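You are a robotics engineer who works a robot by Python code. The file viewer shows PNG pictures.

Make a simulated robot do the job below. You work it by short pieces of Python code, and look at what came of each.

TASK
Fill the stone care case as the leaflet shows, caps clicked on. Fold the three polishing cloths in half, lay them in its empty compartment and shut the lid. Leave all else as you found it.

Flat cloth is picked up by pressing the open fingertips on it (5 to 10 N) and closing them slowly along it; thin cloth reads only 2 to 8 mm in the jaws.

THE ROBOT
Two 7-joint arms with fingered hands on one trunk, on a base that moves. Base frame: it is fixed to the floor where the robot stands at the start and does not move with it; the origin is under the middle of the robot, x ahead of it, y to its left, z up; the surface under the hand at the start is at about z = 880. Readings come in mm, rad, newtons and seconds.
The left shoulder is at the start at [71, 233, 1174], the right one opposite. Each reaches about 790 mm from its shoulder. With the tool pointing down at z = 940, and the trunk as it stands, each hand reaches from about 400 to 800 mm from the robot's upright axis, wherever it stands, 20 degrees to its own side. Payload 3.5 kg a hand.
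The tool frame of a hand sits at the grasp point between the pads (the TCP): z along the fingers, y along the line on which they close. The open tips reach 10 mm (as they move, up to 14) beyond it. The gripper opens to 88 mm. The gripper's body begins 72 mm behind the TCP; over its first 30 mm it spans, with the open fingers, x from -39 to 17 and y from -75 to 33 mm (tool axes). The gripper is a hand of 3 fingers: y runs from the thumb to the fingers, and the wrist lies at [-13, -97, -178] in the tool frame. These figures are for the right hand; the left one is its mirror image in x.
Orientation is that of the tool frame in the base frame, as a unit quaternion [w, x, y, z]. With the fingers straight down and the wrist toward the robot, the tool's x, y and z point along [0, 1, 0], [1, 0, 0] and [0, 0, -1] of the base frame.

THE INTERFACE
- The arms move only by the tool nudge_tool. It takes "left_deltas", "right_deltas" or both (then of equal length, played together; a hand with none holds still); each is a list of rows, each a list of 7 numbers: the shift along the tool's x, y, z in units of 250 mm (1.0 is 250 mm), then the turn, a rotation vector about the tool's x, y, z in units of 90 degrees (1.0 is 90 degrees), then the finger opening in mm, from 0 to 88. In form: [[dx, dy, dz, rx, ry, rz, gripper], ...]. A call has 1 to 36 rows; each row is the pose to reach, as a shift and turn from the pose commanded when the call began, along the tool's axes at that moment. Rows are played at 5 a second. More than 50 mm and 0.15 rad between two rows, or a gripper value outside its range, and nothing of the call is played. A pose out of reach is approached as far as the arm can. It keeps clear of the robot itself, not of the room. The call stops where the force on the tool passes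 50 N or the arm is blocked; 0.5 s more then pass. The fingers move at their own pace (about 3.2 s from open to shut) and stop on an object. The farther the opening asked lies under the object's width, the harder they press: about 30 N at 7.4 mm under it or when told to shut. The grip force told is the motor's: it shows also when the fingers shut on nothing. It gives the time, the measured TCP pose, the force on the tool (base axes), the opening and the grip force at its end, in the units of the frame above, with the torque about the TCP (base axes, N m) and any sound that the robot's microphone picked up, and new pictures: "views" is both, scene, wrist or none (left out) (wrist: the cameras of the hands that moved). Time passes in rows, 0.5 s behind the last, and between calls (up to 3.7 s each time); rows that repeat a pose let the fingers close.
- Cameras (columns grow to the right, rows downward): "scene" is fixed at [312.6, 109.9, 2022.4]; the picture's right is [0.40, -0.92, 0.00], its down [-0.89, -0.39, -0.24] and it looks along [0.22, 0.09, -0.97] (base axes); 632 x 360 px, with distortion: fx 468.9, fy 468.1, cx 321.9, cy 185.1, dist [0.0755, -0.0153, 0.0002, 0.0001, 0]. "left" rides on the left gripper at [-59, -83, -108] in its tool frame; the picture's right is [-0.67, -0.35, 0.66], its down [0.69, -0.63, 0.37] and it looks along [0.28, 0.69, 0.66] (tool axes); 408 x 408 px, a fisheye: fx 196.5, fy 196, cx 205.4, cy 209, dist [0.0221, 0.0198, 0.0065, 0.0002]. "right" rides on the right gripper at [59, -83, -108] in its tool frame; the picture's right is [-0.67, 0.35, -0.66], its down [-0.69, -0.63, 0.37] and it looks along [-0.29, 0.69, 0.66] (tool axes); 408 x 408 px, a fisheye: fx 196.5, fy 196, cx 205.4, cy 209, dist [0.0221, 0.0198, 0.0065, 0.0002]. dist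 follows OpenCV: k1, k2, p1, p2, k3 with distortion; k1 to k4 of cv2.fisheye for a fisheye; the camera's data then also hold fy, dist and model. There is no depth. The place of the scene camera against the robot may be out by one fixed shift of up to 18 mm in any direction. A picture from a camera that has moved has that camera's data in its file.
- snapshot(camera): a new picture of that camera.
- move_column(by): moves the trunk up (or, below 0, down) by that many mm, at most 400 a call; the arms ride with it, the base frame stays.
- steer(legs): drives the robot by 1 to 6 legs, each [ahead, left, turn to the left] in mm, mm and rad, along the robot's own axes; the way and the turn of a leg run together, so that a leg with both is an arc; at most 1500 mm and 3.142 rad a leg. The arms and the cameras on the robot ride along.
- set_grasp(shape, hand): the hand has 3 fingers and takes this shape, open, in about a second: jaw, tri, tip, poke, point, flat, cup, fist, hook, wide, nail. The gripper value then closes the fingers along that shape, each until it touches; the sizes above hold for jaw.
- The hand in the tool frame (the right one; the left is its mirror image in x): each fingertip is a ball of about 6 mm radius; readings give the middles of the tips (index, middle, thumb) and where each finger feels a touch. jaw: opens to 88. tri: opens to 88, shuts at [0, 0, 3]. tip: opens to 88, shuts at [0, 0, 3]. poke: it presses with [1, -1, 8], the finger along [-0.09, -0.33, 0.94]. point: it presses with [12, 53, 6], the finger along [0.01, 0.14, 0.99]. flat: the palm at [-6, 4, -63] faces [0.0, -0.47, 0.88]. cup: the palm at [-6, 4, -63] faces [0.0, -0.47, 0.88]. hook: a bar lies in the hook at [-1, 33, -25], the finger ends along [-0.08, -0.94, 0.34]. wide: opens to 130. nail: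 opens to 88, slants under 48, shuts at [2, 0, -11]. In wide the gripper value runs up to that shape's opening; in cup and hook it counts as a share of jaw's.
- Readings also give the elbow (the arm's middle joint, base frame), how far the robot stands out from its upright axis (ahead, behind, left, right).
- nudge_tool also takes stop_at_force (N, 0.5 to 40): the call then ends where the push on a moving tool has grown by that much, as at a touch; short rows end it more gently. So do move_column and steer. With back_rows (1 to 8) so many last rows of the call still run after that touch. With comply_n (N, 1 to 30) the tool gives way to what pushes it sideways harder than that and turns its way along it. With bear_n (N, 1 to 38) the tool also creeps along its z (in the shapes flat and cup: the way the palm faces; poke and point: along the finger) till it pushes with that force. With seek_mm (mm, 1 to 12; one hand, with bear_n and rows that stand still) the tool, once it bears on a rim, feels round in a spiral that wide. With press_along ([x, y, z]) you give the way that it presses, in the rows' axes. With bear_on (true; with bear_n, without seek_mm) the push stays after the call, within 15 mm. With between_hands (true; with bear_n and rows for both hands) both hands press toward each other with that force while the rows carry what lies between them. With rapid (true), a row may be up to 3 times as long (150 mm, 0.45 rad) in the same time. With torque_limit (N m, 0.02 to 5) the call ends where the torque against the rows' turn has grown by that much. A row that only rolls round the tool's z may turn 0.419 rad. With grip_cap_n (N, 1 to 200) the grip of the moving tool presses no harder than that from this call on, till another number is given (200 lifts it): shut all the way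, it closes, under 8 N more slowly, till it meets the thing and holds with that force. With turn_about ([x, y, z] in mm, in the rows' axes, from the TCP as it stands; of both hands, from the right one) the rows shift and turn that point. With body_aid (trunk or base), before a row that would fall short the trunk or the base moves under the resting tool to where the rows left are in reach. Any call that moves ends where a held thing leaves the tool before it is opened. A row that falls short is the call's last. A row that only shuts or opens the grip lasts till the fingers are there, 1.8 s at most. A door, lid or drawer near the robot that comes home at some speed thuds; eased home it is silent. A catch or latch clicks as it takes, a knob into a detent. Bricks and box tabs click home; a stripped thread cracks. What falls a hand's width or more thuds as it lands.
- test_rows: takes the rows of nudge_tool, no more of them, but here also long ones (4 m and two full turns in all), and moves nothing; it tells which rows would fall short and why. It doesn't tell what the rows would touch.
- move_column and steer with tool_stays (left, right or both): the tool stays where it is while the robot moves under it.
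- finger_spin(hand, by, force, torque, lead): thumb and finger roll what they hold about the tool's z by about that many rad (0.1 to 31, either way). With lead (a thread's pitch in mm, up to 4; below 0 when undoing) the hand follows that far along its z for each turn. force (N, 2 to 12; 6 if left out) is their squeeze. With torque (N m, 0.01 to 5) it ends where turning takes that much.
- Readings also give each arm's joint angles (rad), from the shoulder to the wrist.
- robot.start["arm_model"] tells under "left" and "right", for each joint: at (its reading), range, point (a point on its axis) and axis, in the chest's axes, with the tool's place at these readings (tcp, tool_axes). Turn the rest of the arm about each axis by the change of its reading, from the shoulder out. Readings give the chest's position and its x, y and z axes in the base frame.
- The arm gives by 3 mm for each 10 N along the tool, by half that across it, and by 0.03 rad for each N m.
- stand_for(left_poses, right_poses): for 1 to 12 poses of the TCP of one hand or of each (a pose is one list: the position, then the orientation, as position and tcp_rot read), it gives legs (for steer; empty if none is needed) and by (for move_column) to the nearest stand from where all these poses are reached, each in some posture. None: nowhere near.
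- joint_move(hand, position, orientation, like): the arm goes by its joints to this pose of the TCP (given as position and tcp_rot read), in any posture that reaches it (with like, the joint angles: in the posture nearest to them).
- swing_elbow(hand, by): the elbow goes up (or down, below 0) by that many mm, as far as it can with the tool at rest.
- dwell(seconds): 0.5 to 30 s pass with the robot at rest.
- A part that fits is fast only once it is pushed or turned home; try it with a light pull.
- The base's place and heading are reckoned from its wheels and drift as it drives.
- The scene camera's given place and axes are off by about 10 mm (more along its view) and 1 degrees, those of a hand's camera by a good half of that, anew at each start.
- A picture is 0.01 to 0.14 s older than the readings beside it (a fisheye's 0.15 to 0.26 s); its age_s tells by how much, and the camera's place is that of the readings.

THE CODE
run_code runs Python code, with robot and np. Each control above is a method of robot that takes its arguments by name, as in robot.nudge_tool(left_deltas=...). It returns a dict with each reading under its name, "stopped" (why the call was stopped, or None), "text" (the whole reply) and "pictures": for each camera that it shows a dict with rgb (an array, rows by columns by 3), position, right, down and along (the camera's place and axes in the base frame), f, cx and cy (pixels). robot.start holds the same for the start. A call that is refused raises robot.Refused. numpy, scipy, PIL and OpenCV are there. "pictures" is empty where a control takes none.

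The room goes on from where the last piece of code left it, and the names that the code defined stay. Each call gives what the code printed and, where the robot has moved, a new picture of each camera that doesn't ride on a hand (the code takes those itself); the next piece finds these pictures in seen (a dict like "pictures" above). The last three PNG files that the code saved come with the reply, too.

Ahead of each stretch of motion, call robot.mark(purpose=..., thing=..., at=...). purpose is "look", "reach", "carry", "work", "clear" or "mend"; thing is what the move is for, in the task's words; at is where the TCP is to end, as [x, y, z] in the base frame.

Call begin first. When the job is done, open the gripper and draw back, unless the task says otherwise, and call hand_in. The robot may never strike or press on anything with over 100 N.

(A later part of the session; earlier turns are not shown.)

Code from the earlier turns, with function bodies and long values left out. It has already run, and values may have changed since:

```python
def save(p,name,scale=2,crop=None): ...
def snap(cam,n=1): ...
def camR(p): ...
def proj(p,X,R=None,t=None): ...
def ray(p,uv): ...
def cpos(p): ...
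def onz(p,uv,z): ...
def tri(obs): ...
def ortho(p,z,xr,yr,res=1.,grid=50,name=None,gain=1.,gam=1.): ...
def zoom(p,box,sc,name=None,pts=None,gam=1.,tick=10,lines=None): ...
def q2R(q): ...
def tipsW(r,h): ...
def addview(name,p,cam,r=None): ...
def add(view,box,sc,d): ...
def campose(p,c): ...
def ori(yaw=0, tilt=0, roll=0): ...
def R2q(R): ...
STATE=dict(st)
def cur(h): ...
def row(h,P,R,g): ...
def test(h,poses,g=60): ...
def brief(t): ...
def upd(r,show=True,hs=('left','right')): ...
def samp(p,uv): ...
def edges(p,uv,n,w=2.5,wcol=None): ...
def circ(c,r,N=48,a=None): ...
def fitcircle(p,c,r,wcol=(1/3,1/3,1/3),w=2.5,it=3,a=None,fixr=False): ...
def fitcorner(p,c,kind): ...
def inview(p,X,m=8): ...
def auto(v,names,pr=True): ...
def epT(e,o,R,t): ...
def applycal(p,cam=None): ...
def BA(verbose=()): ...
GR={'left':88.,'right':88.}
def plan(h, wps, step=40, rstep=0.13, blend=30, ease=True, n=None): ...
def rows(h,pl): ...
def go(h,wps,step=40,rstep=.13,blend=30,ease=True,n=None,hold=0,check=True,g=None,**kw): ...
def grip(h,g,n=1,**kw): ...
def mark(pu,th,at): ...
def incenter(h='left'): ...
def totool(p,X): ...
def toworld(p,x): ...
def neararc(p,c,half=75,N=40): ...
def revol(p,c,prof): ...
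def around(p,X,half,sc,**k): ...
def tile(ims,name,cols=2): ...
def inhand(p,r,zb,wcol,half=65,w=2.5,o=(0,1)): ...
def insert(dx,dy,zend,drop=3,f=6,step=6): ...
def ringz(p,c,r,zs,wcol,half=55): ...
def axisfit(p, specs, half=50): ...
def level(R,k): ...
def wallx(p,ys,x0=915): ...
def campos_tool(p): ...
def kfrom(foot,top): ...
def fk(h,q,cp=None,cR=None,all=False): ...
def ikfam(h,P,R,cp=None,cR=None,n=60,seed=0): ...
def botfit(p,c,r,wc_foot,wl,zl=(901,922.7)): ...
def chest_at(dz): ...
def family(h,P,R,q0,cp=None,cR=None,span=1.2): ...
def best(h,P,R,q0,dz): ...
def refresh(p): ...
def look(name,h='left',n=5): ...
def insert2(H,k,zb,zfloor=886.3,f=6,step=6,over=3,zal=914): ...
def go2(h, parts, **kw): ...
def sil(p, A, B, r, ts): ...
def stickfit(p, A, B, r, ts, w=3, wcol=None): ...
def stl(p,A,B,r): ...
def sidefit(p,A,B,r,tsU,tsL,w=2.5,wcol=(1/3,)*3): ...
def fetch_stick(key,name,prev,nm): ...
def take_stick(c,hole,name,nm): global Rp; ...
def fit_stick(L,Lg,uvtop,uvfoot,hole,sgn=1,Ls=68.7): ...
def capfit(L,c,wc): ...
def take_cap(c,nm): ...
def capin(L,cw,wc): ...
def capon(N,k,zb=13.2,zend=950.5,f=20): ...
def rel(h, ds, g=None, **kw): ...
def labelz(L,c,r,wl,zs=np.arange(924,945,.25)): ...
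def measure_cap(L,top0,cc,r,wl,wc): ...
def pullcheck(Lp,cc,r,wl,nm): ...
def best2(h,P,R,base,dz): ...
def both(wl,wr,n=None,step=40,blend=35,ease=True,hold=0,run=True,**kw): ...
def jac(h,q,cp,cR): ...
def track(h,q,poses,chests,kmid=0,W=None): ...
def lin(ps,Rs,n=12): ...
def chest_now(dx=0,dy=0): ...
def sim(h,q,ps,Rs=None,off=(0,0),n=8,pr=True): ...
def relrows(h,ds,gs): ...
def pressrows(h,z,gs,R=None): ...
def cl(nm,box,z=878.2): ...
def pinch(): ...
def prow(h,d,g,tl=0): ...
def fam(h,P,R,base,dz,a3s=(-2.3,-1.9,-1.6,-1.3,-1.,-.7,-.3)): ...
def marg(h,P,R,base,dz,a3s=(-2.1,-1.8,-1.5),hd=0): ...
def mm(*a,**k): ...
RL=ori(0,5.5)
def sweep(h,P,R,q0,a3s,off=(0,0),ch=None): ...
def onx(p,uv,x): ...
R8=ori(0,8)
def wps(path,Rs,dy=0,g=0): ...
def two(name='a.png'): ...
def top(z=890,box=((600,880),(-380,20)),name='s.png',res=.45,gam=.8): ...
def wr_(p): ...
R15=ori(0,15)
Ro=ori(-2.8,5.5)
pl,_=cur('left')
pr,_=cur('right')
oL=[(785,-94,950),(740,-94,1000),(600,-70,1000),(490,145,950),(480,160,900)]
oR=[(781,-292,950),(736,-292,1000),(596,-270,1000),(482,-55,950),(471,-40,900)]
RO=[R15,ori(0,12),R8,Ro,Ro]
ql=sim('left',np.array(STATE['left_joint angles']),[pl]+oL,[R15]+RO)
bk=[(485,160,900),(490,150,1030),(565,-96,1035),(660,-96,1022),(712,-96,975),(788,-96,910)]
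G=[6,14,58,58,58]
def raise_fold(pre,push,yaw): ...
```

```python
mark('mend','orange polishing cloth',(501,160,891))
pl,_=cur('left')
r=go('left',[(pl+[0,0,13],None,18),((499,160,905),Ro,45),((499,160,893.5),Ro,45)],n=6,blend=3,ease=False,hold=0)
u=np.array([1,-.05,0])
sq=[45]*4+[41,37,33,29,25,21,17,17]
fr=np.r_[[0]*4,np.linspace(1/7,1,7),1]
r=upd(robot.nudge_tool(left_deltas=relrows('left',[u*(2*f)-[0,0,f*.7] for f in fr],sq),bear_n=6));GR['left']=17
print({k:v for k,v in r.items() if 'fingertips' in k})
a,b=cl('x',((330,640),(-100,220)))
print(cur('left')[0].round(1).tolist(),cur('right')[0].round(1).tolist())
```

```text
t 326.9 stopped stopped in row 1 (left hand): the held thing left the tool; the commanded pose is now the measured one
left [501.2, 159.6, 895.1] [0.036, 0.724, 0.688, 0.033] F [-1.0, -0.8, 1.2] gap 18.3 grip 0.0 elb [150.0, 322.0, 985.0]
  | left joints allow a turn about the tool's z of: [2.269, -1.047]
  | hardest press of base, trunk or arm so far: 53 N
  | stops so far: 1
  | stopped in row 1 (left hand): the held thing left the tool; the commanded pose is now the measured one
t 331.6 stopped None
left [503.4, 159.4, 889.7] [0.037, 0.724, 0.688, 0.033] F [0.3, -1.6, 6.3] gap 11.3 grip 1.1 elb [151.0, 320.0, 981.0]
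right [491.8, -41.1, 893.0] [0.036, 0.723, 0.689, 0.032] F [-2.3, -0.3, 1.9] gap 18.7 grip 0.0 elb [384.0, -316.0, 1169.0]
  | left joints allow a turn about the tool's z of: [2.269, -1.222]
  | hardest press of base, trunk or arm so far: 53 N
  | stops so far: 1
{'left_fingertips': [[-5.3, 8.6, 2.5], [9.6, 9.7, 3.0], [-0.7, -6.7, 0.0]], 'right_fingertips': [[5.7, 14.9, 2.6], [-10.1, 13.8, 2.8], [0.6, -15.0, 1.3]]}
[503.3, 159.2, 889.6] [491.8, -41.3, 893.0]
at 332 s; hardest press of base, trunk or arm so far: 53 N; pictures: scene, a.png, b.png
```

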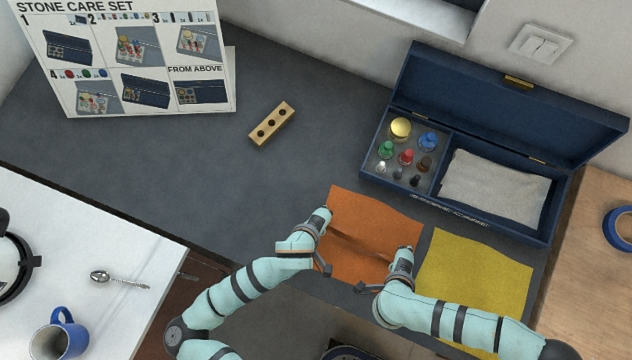

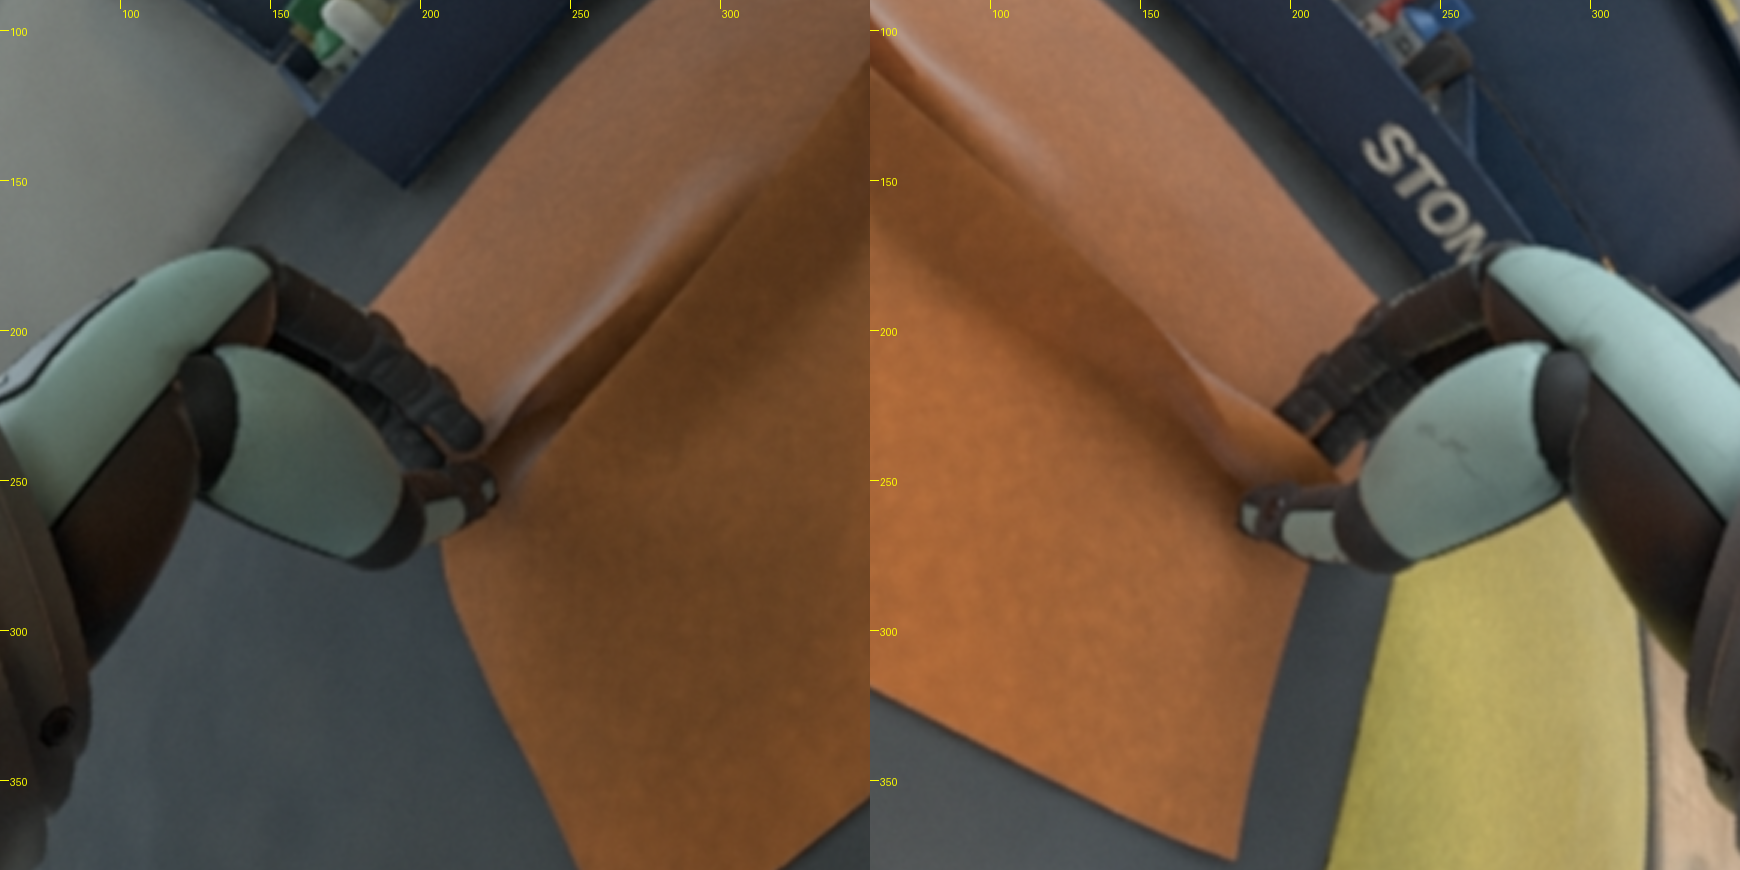

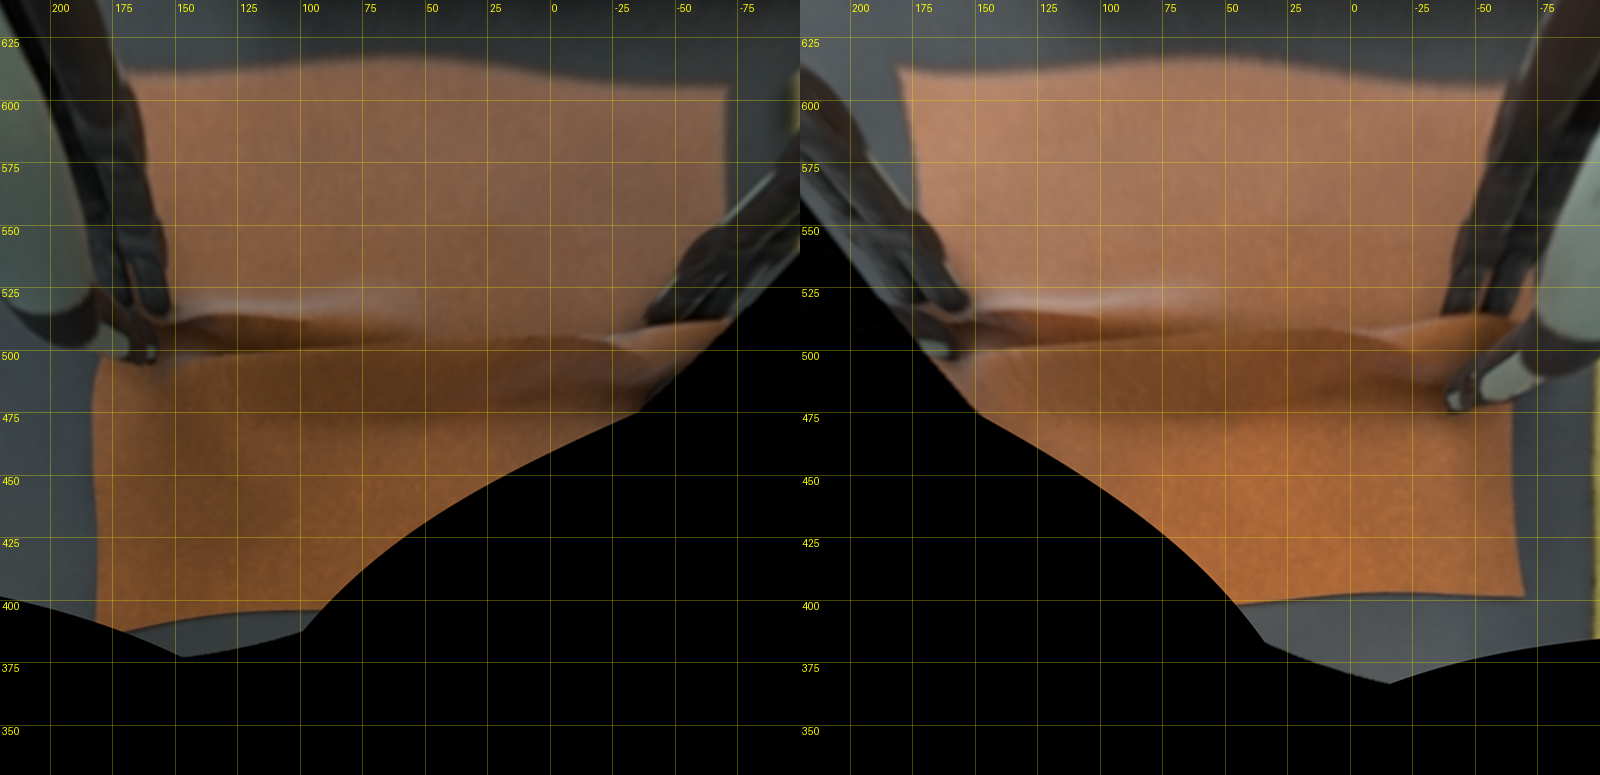

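```python
mark('mend','orange polishing cloth',(499,160,893))
pl,_=cur('left')
pts=[pl+[0,0,13],(501,160,907),(500,160,907),(499,160,906),(499,160,904),(499,160,897),(499,160,893.5)]
r=upd(robot.nudge_tool(left_deltas=[row('left',P,Ro,46) for P in pts]));GR['left']=46
a,b=cl('x',((330,640),(-100,220)))
print(cur('left')[0].round(1).tolist(),cur('right')[0].round(1).tolist())
```

```text
t 333.4 stopped None
left [498.8, 160.1, 893.2] [0.035, 0.724, 0.688, 0.033] F [-0.8, -0.1, 3.8] gap 45.1 grip 0.1 elb [148.0, 322.0, 986.0]
right [491.7, -41.2, 893.3] [0.036, 0.723, 0.689, 0.032] F [-0.2, -1.7, 1.4] gap 16.6 grip 0.0 elb [384.0, -317.0, 1169.0]
  | left joints allow a turn about the tool's z of: [2.269, -1.047]
  | hardest press of base, trunk or arm so far: 53 N
  | stops so far: 1
[498.5, 160.0, 893.1] [491.6, -41.4, 893.3]
at 333 s; hardest press of base, trunk or arm so far: 53 N; pictures: scene, a.png, b.png
```

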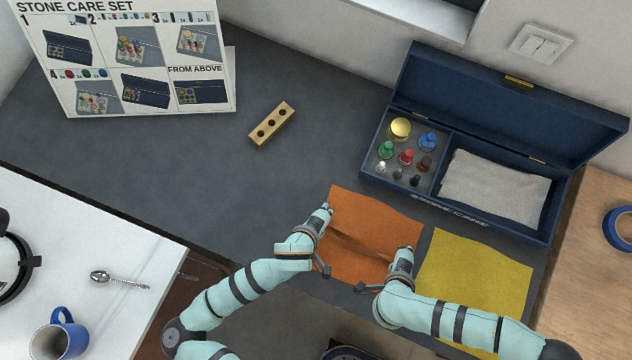

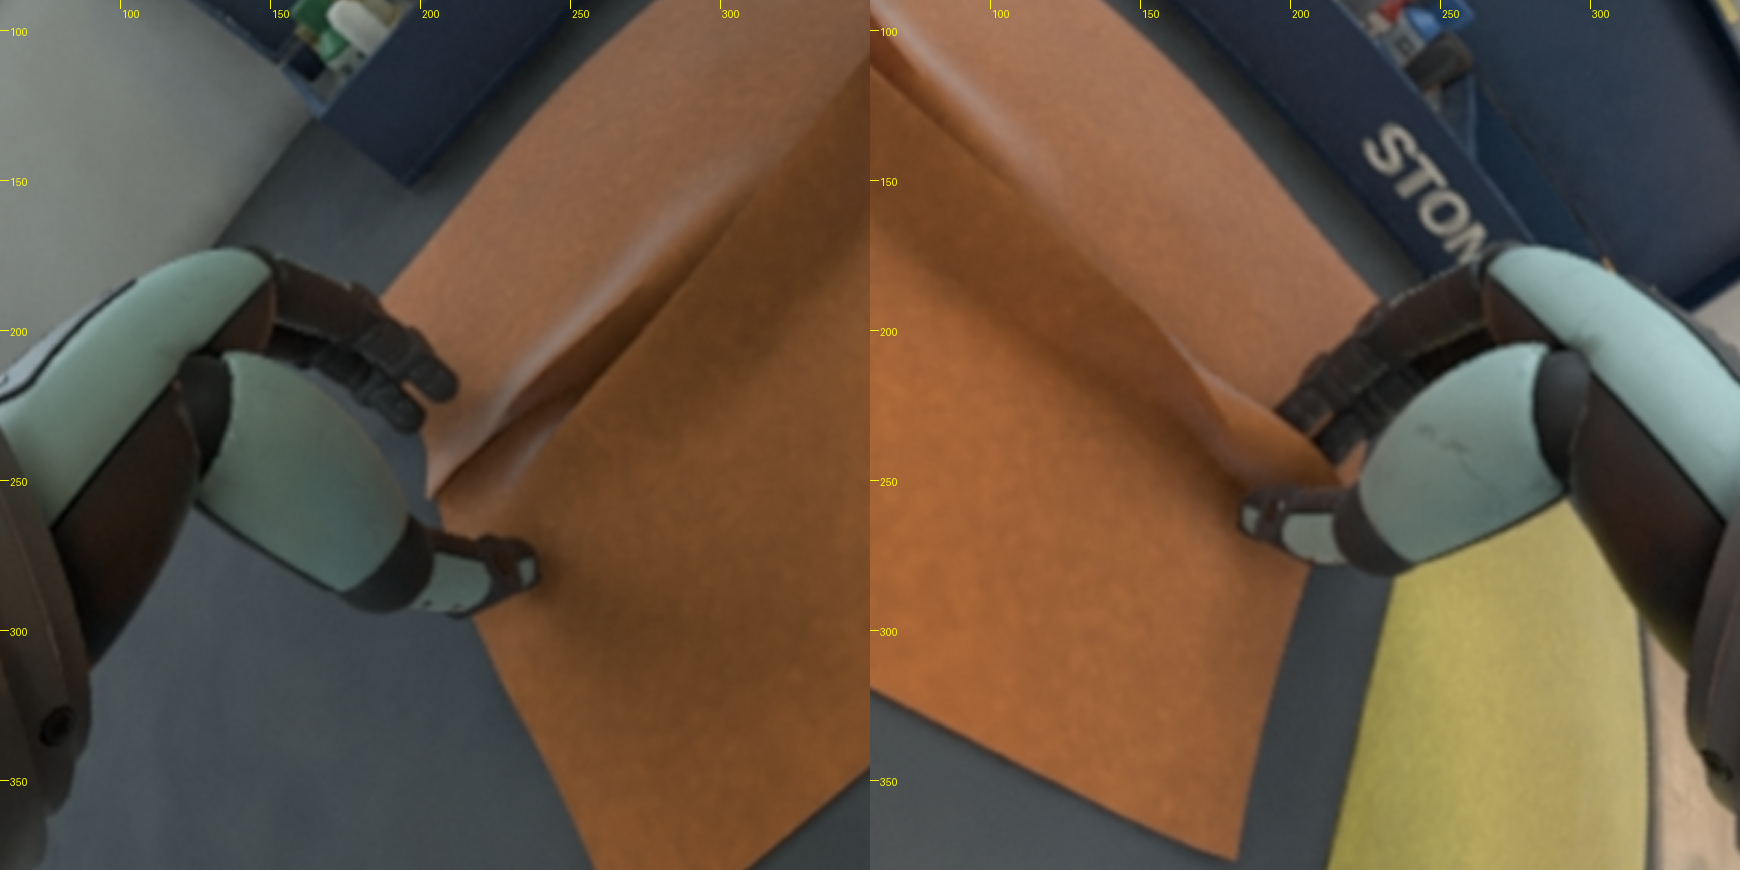

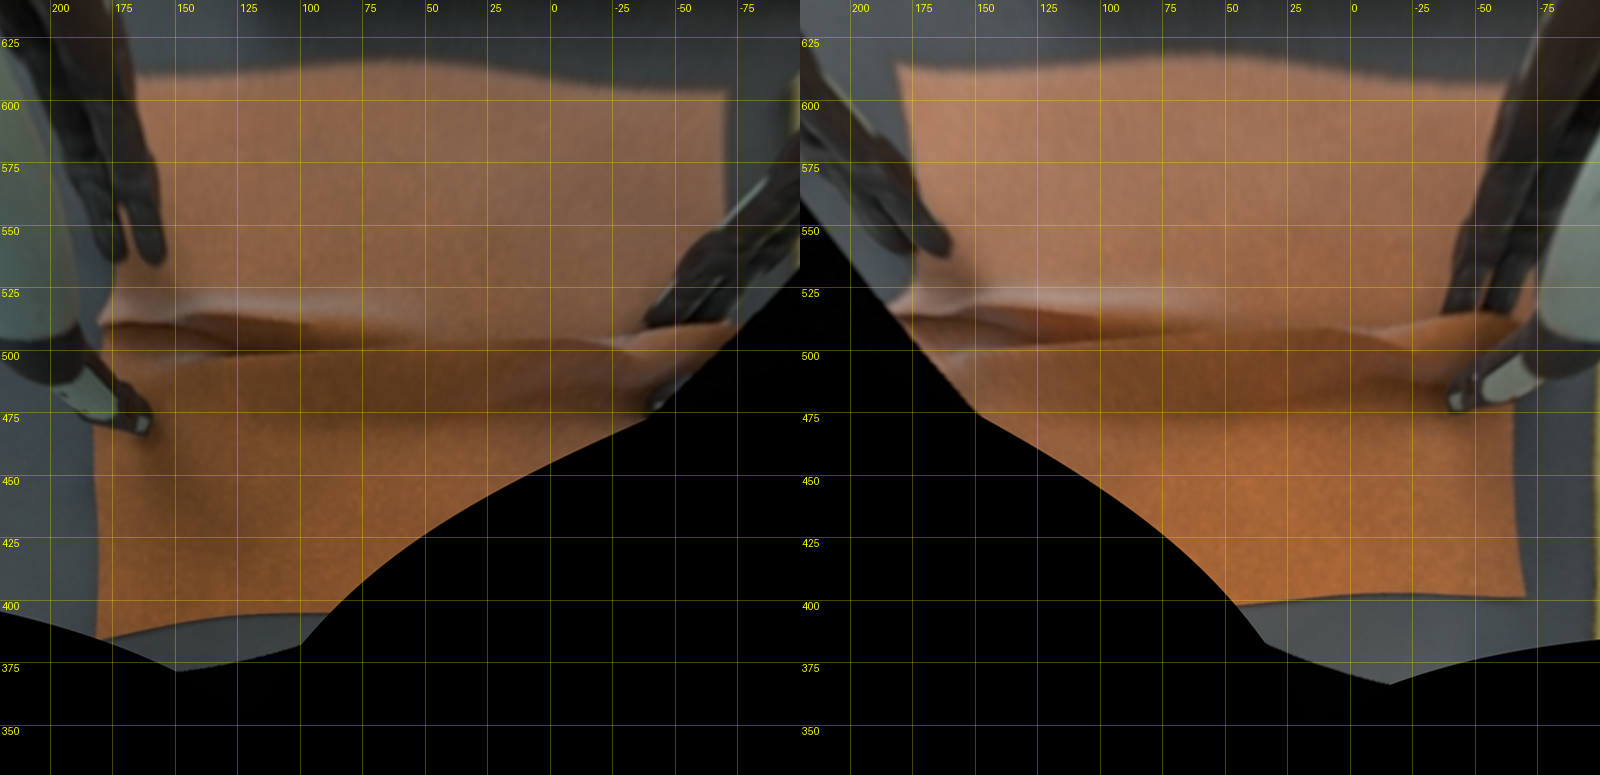

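```python
mark('work','orange polishing cloth',(504,160,891))
sq=[46]*2+[41,37,33,29,25,21,17,17]
fr=np.r_[[0]*2,np.linspace(1/7,1,7),1]
r=upd(robot.nudge_tool(left_deltas=relrows('left',[u*(5*f)-[0,0,f*.7] for f in fr],sq),bear_n=6));GR['left']=17
print({k:v for k,v in r.items() if 'fingertips' in k})
a,b=cl('x',((330,640),(-100,220)))
print(cur('left')[0].round(1).tolist(),cur('right')[0].round(1).tolist())
```

```text
t 337.1 stopped None
left [504.9, 159.7, 891.5] [0.035, 0.724, 0.688, 0.032] F [1.3, -1.1, 7.0] gap 15.3 grip 0.0 elb [153.0, 321.0, 985.0]
right [492.0, -41.3, 892.9] [0.036, 0.723, 0.689, 0.032] F [-2.6, -1.6, 0.5] gap 19.3 grip 0.1 elb [384.0, -316.0, 1169.0]
  | left joints allow a turn about the tool's z of: [2.269, -1.222]
  | hardest press of base, trunk or arm so far: 53 N
  | stops so far: 1
{'left_fingertips': [[-5.3, 14.0, 2.1], [8.6, 14.3, 4.1], [-0.1, -11.6, 1.8]], 'right_fingertips': [[5.7, 14.9, 2.6], [-10.1, 13.8, 2.8], [-0.3, -16.3, 2.2]]}
[504.8, 159.5, 891.4] [491.9, -41.5, 892.9]
at 337 s; hardest press of base, trunk or arm so far: 53 N; pictures: scene, a.png, b.png
```

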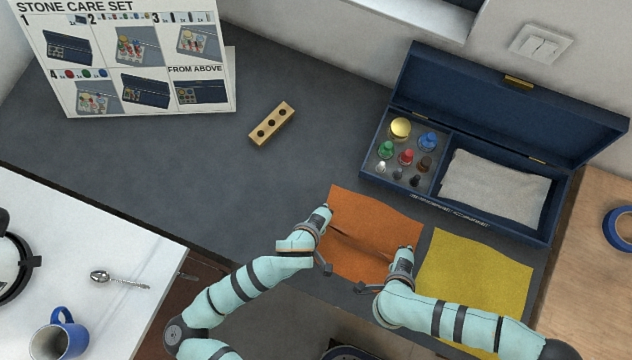

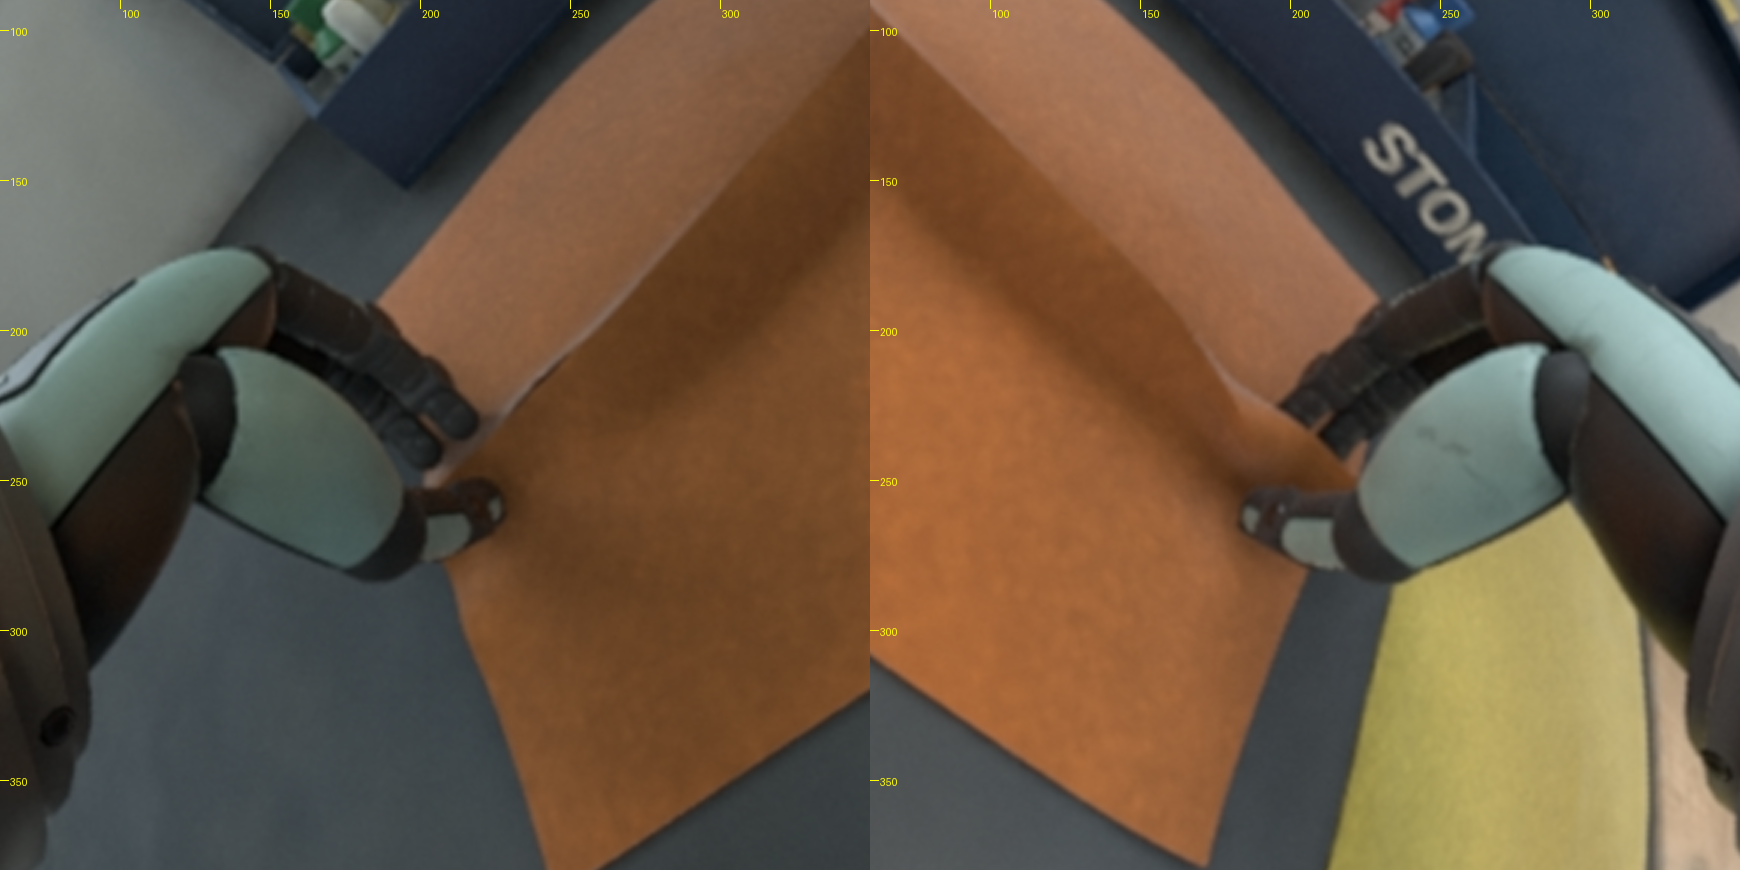

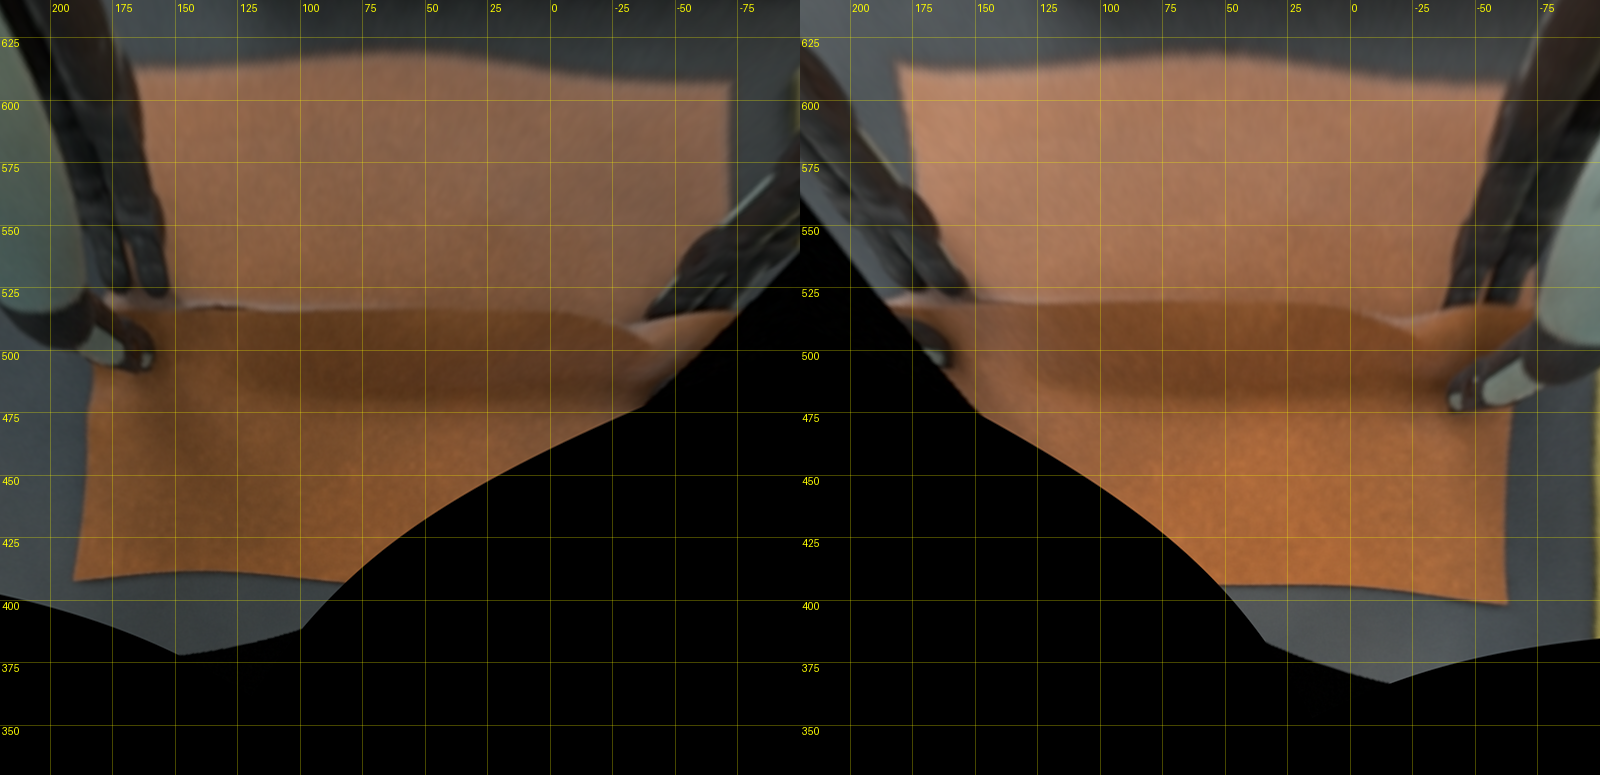

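```python
sq=[13,13,0,0,0]
rl=relrows('left',[u*2,u*2,u*2,u*2,u*2],sq);rr=relrows('right',[u*2,u*4,u*4,u*4,u*4],sq)
r=upd(robot.nudge_tool(left_deltas=rl,right_deltas=rr,bear_n=5));GR['left']=GR['right']=0
print({k:v for k,v in r.items() if 'fingertips' in k})
a,b=cl('x',((330,640),(-100,220)))
print(cur('left')[0].round(1).tolist(),cur('right')[0].round(1).tolist())
```

```text
t 339.4 stopped None
left [506.2, 159.0, 892.4] [0.035, 0.725, 0.688, 0.032] F [-1.1, -0.6, 5.0] gap 0.0 grip 30.2 elb [155.0, 320.0, 985.0]
right [495.2, -41.2, 893.8] [0.036, 0.723, 0.689, 0.032] F [-2.1, -0.3, 3.9] gap 0.0 grip 30.3 elb [384.0, -317.0, 1167.9]
  | left_mean force: [-0.38, -0.85, 4.85]
  | right_mean force: [-2.99, -0.49, 4.93]
  | left joints allow a turn about the tool's z of: [2.269, -1.222]
  | right joints allow a turn about the tool's z of: [0.175, -1.222]
  | hardest press of base, trunk or arm so far: 53 N
  | stops so far: 1
{'left_fingertips': [[-5.3, 0.9, 2.9], [9.7, 0.3, 1.8], [-0.8, -10.1, 2.4]], 'right_fingertips': [[5.1, 2.9, 3.5], [-9.1, 1.3, 3.5], [0.6, -7.8, 3.4]]}
[506.2, 158.7, 892.4] [495.2, -41.2, 893.8]
at 339 s; hardest press of base, trunk or arm so far: 53 N; pictures: scene, a.png, b.png
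```

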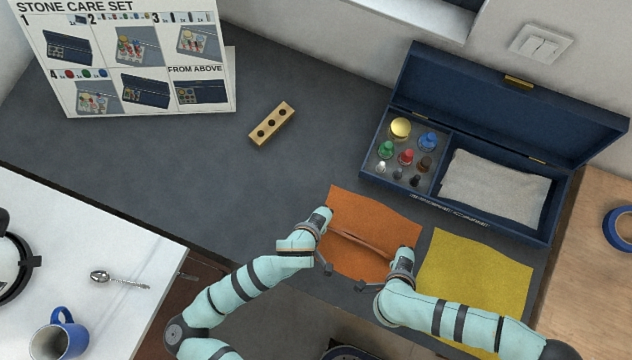

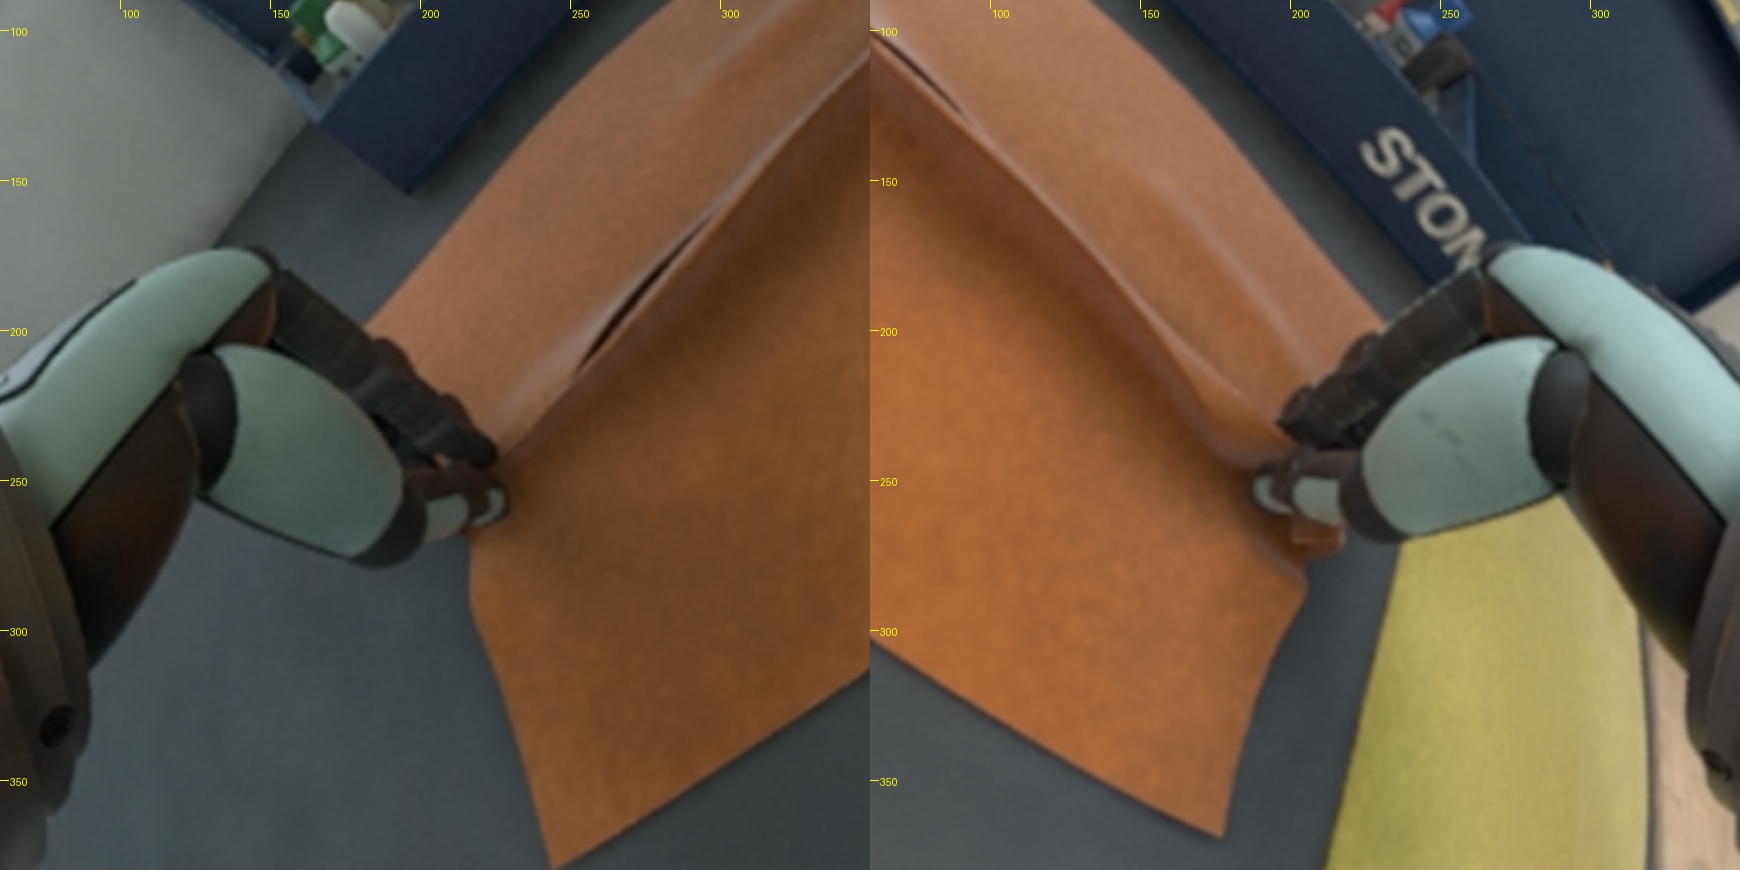

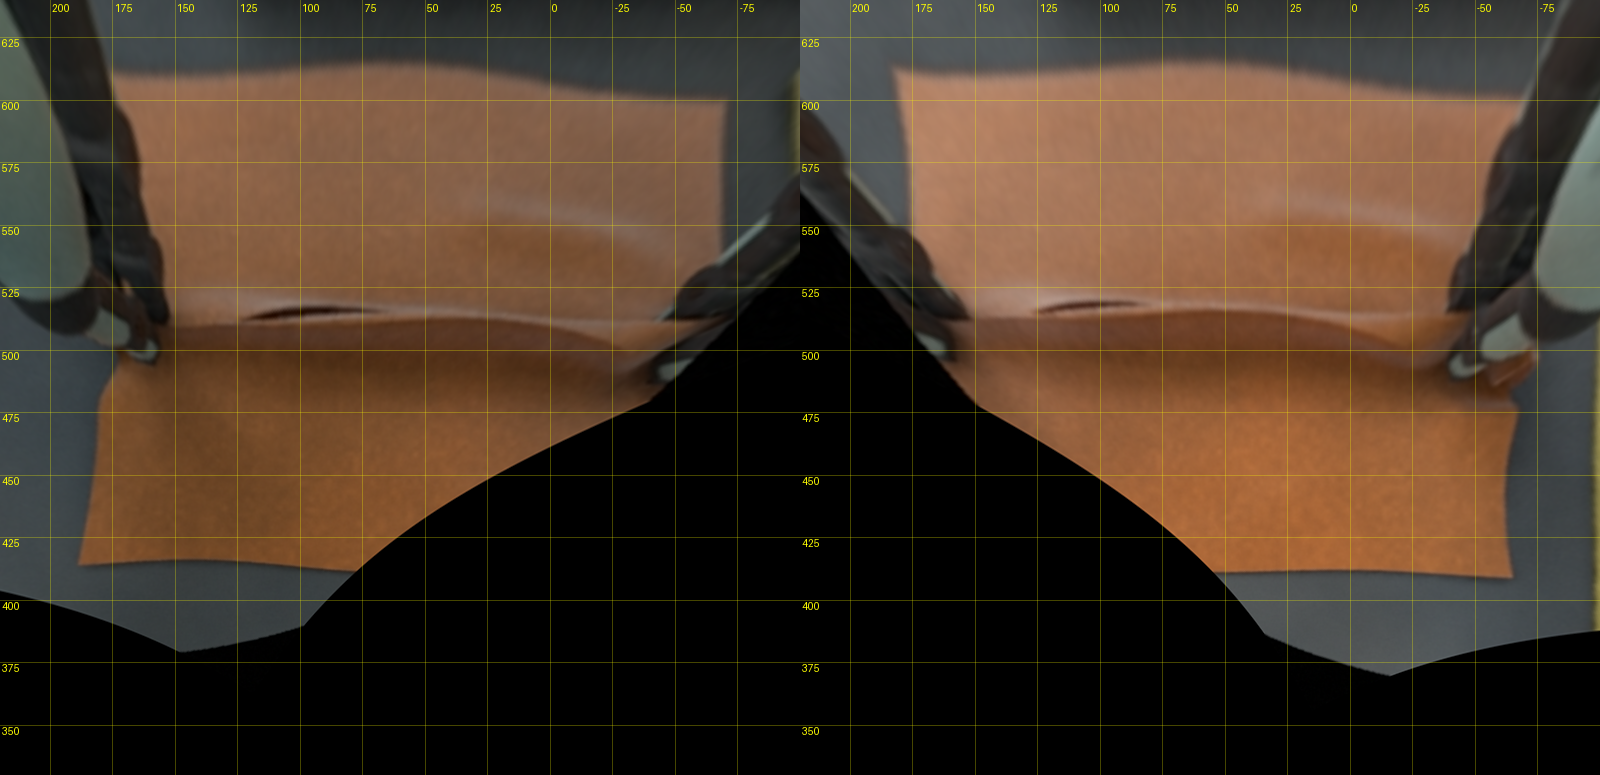

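```python
mark('carry','orange polishing cloth',(515,120,1035))
RL=ori(.6,5.5);R8=ori(.6,8)
r=both([((504,158,975),ori(-1.5,5.5),0),((515,120,1035),RL,0)],[((498,-42,975),ori(-1.5,5.5),0),((517,-80,1035),RL,0)],step=22,blend=35)
print(STATE['left_joint angles'],STATE['right_joint angles'],{k:v for k,v in r.items() if 'fingertips' in k})
a,b=two();p=top(930,box=((380,700),(-200,220)))
```

```text
t 341.8 stopped None
left [515.2, 120.9, 1032.9] [0.033, 0.703, 0.709, 0.031] F [-1.3, -0.7, -0.1] gap 0.0 grip 30.3 elb [213.0, 323.0, 1097.0]
right [517.6, -79.8, 1033.5] [0.035, 0.703, 0.709, 0.034] F [-3.2, -2.2, -0.9] gap 0.0 grip 30.0 elb [373.0, -377.0, 1251.0]
  | left joints allow a turn about the tool's z of: [1.745, -1.047]
  | right joints allow a turn about the tool's z of: [0.524, -1.047]
  | hardest press of base, trunk or arm so far: 53 N
  | stops so far: 1
[0.829, 1.492, -0.159, 2.157, 1.766, -1.74, 1.379] [2.264, 0.412, -1.527, 1.59, -2.347, 1.688, -1.946] {'left_fingertips': [[-5.3, 0.9, 2.9], [8.9, -2.6, 2.0], [-1.0, -9.9, 3.3]], 'right_fingertips': [[5.1, 2.9, 3.5], [-9.1, 1.3, 3.5], [0.0, -5.7, 2.9]]}
at 344 s; hardest press of base, trunk or arm so far: 53 N; pictures: scene, a.png, s.png
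```

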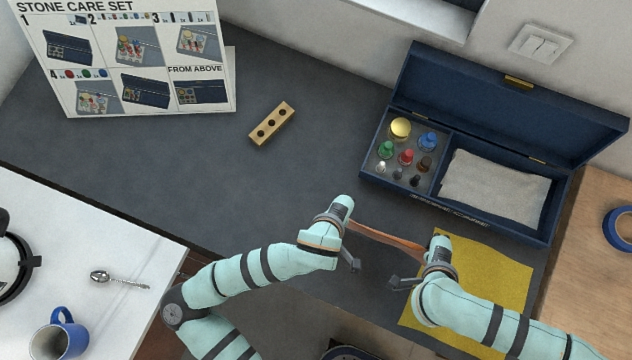

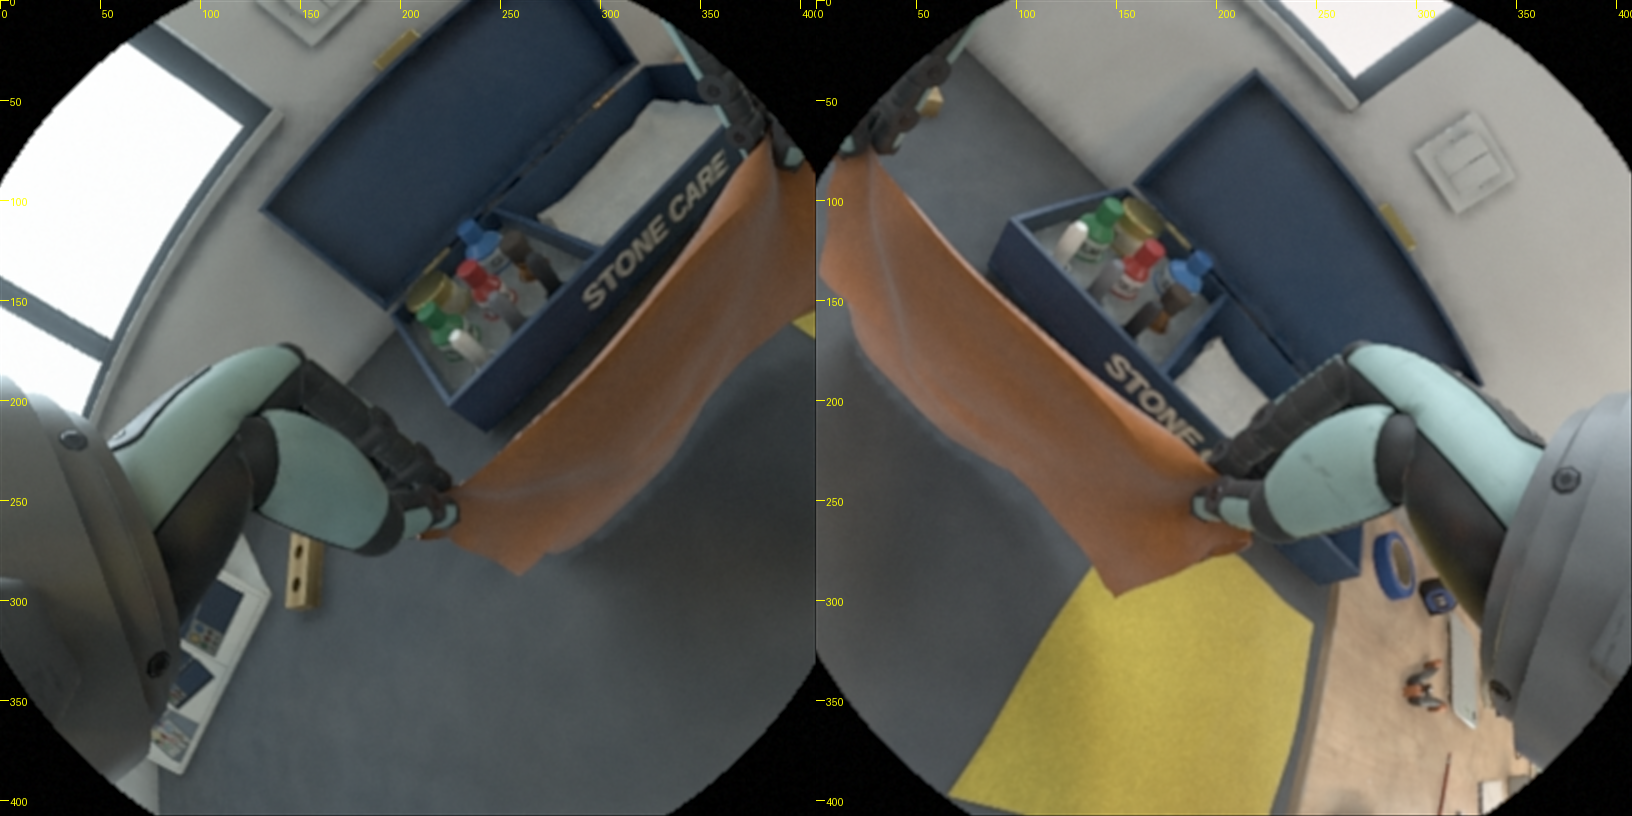

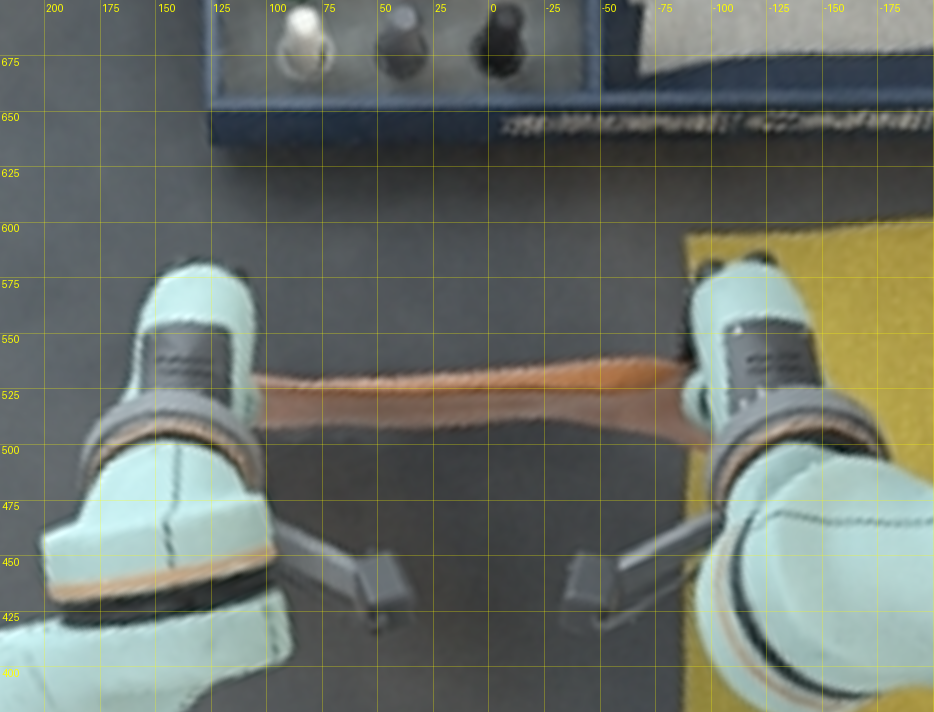

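```python
mark('carry','orange polishing cloth',(790,-94,912))
R10=ori(.6,10)
pC=[(535,10,1040),(575,-94,1035),(668,-94,1022),(718,-94,977),(748,-94,930),(790,-94,912)]
RC=[RL]*3+[R8,R10,R10]
def sh(path,d): return [np.array(p,float)+d for p in path]
sim('left',np.array(STATE['left_joint angles']),[cur('left')[0]]+pC,[RL]+RC)
r=both(wps(pC,RC),wps(sh(pC,[2,-200.3,0]),RC),step=24,blend=45)
if r is not None:
    a,b=two();p=top(900)
    tile([ortho(p,896,(640,840),(-345,-35),.38,25,gam=.9) for p in(a,b)],'b.png')
```

```text
left 0 min elbow z 1037.0 margin 0.34 end [1.53, 0.43, -0.85, 0.77, 0.98, -1.19, 1.03] [ 410.   51. 1050.]
  left 0.5 min elbow z 1034.0 margin 0.34 end [1.51, 0.4, -0.77, 0.77, 0.92, -1.21, 1.01] [ 409.   47. 1043.]
  left 1.5 min elbow z 1021.0 margin 0.34 end [1.47, 0.36, -0.61, 0.77, 0.81, -1.25, 0.96] [ 406.   40. 1032.]
t 349.4 stopped None
left [789.5, -92.9, 910.8] [0.059, 0.702, 0.707, 0.063] F [-0.5, -0.2, 0.0] gap 0.0 grip 30.2 elb [409.0, 59.0, 1046.0]
right [792.4, -294.0, 911.5] [0.061, 0.701, 0.708, 0.061] F [-0.7, -1.8, -0.4] gap 0.0 grip 30.2 elb [413.0, -448.0, 1110.0]
  | left joints allow a turn about the tool's z of: [0.698, -0.524]
  | right joints allow a turn about the tool's z of: [0.524, -0.175]
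  | hardest press of base, trunk or arm so far: 53 N
  | stops so far: 1
at 362 s; hardest press of base, trunk or arm so far: 53 N; pictures: scene, a.png, s.png, b.png
```

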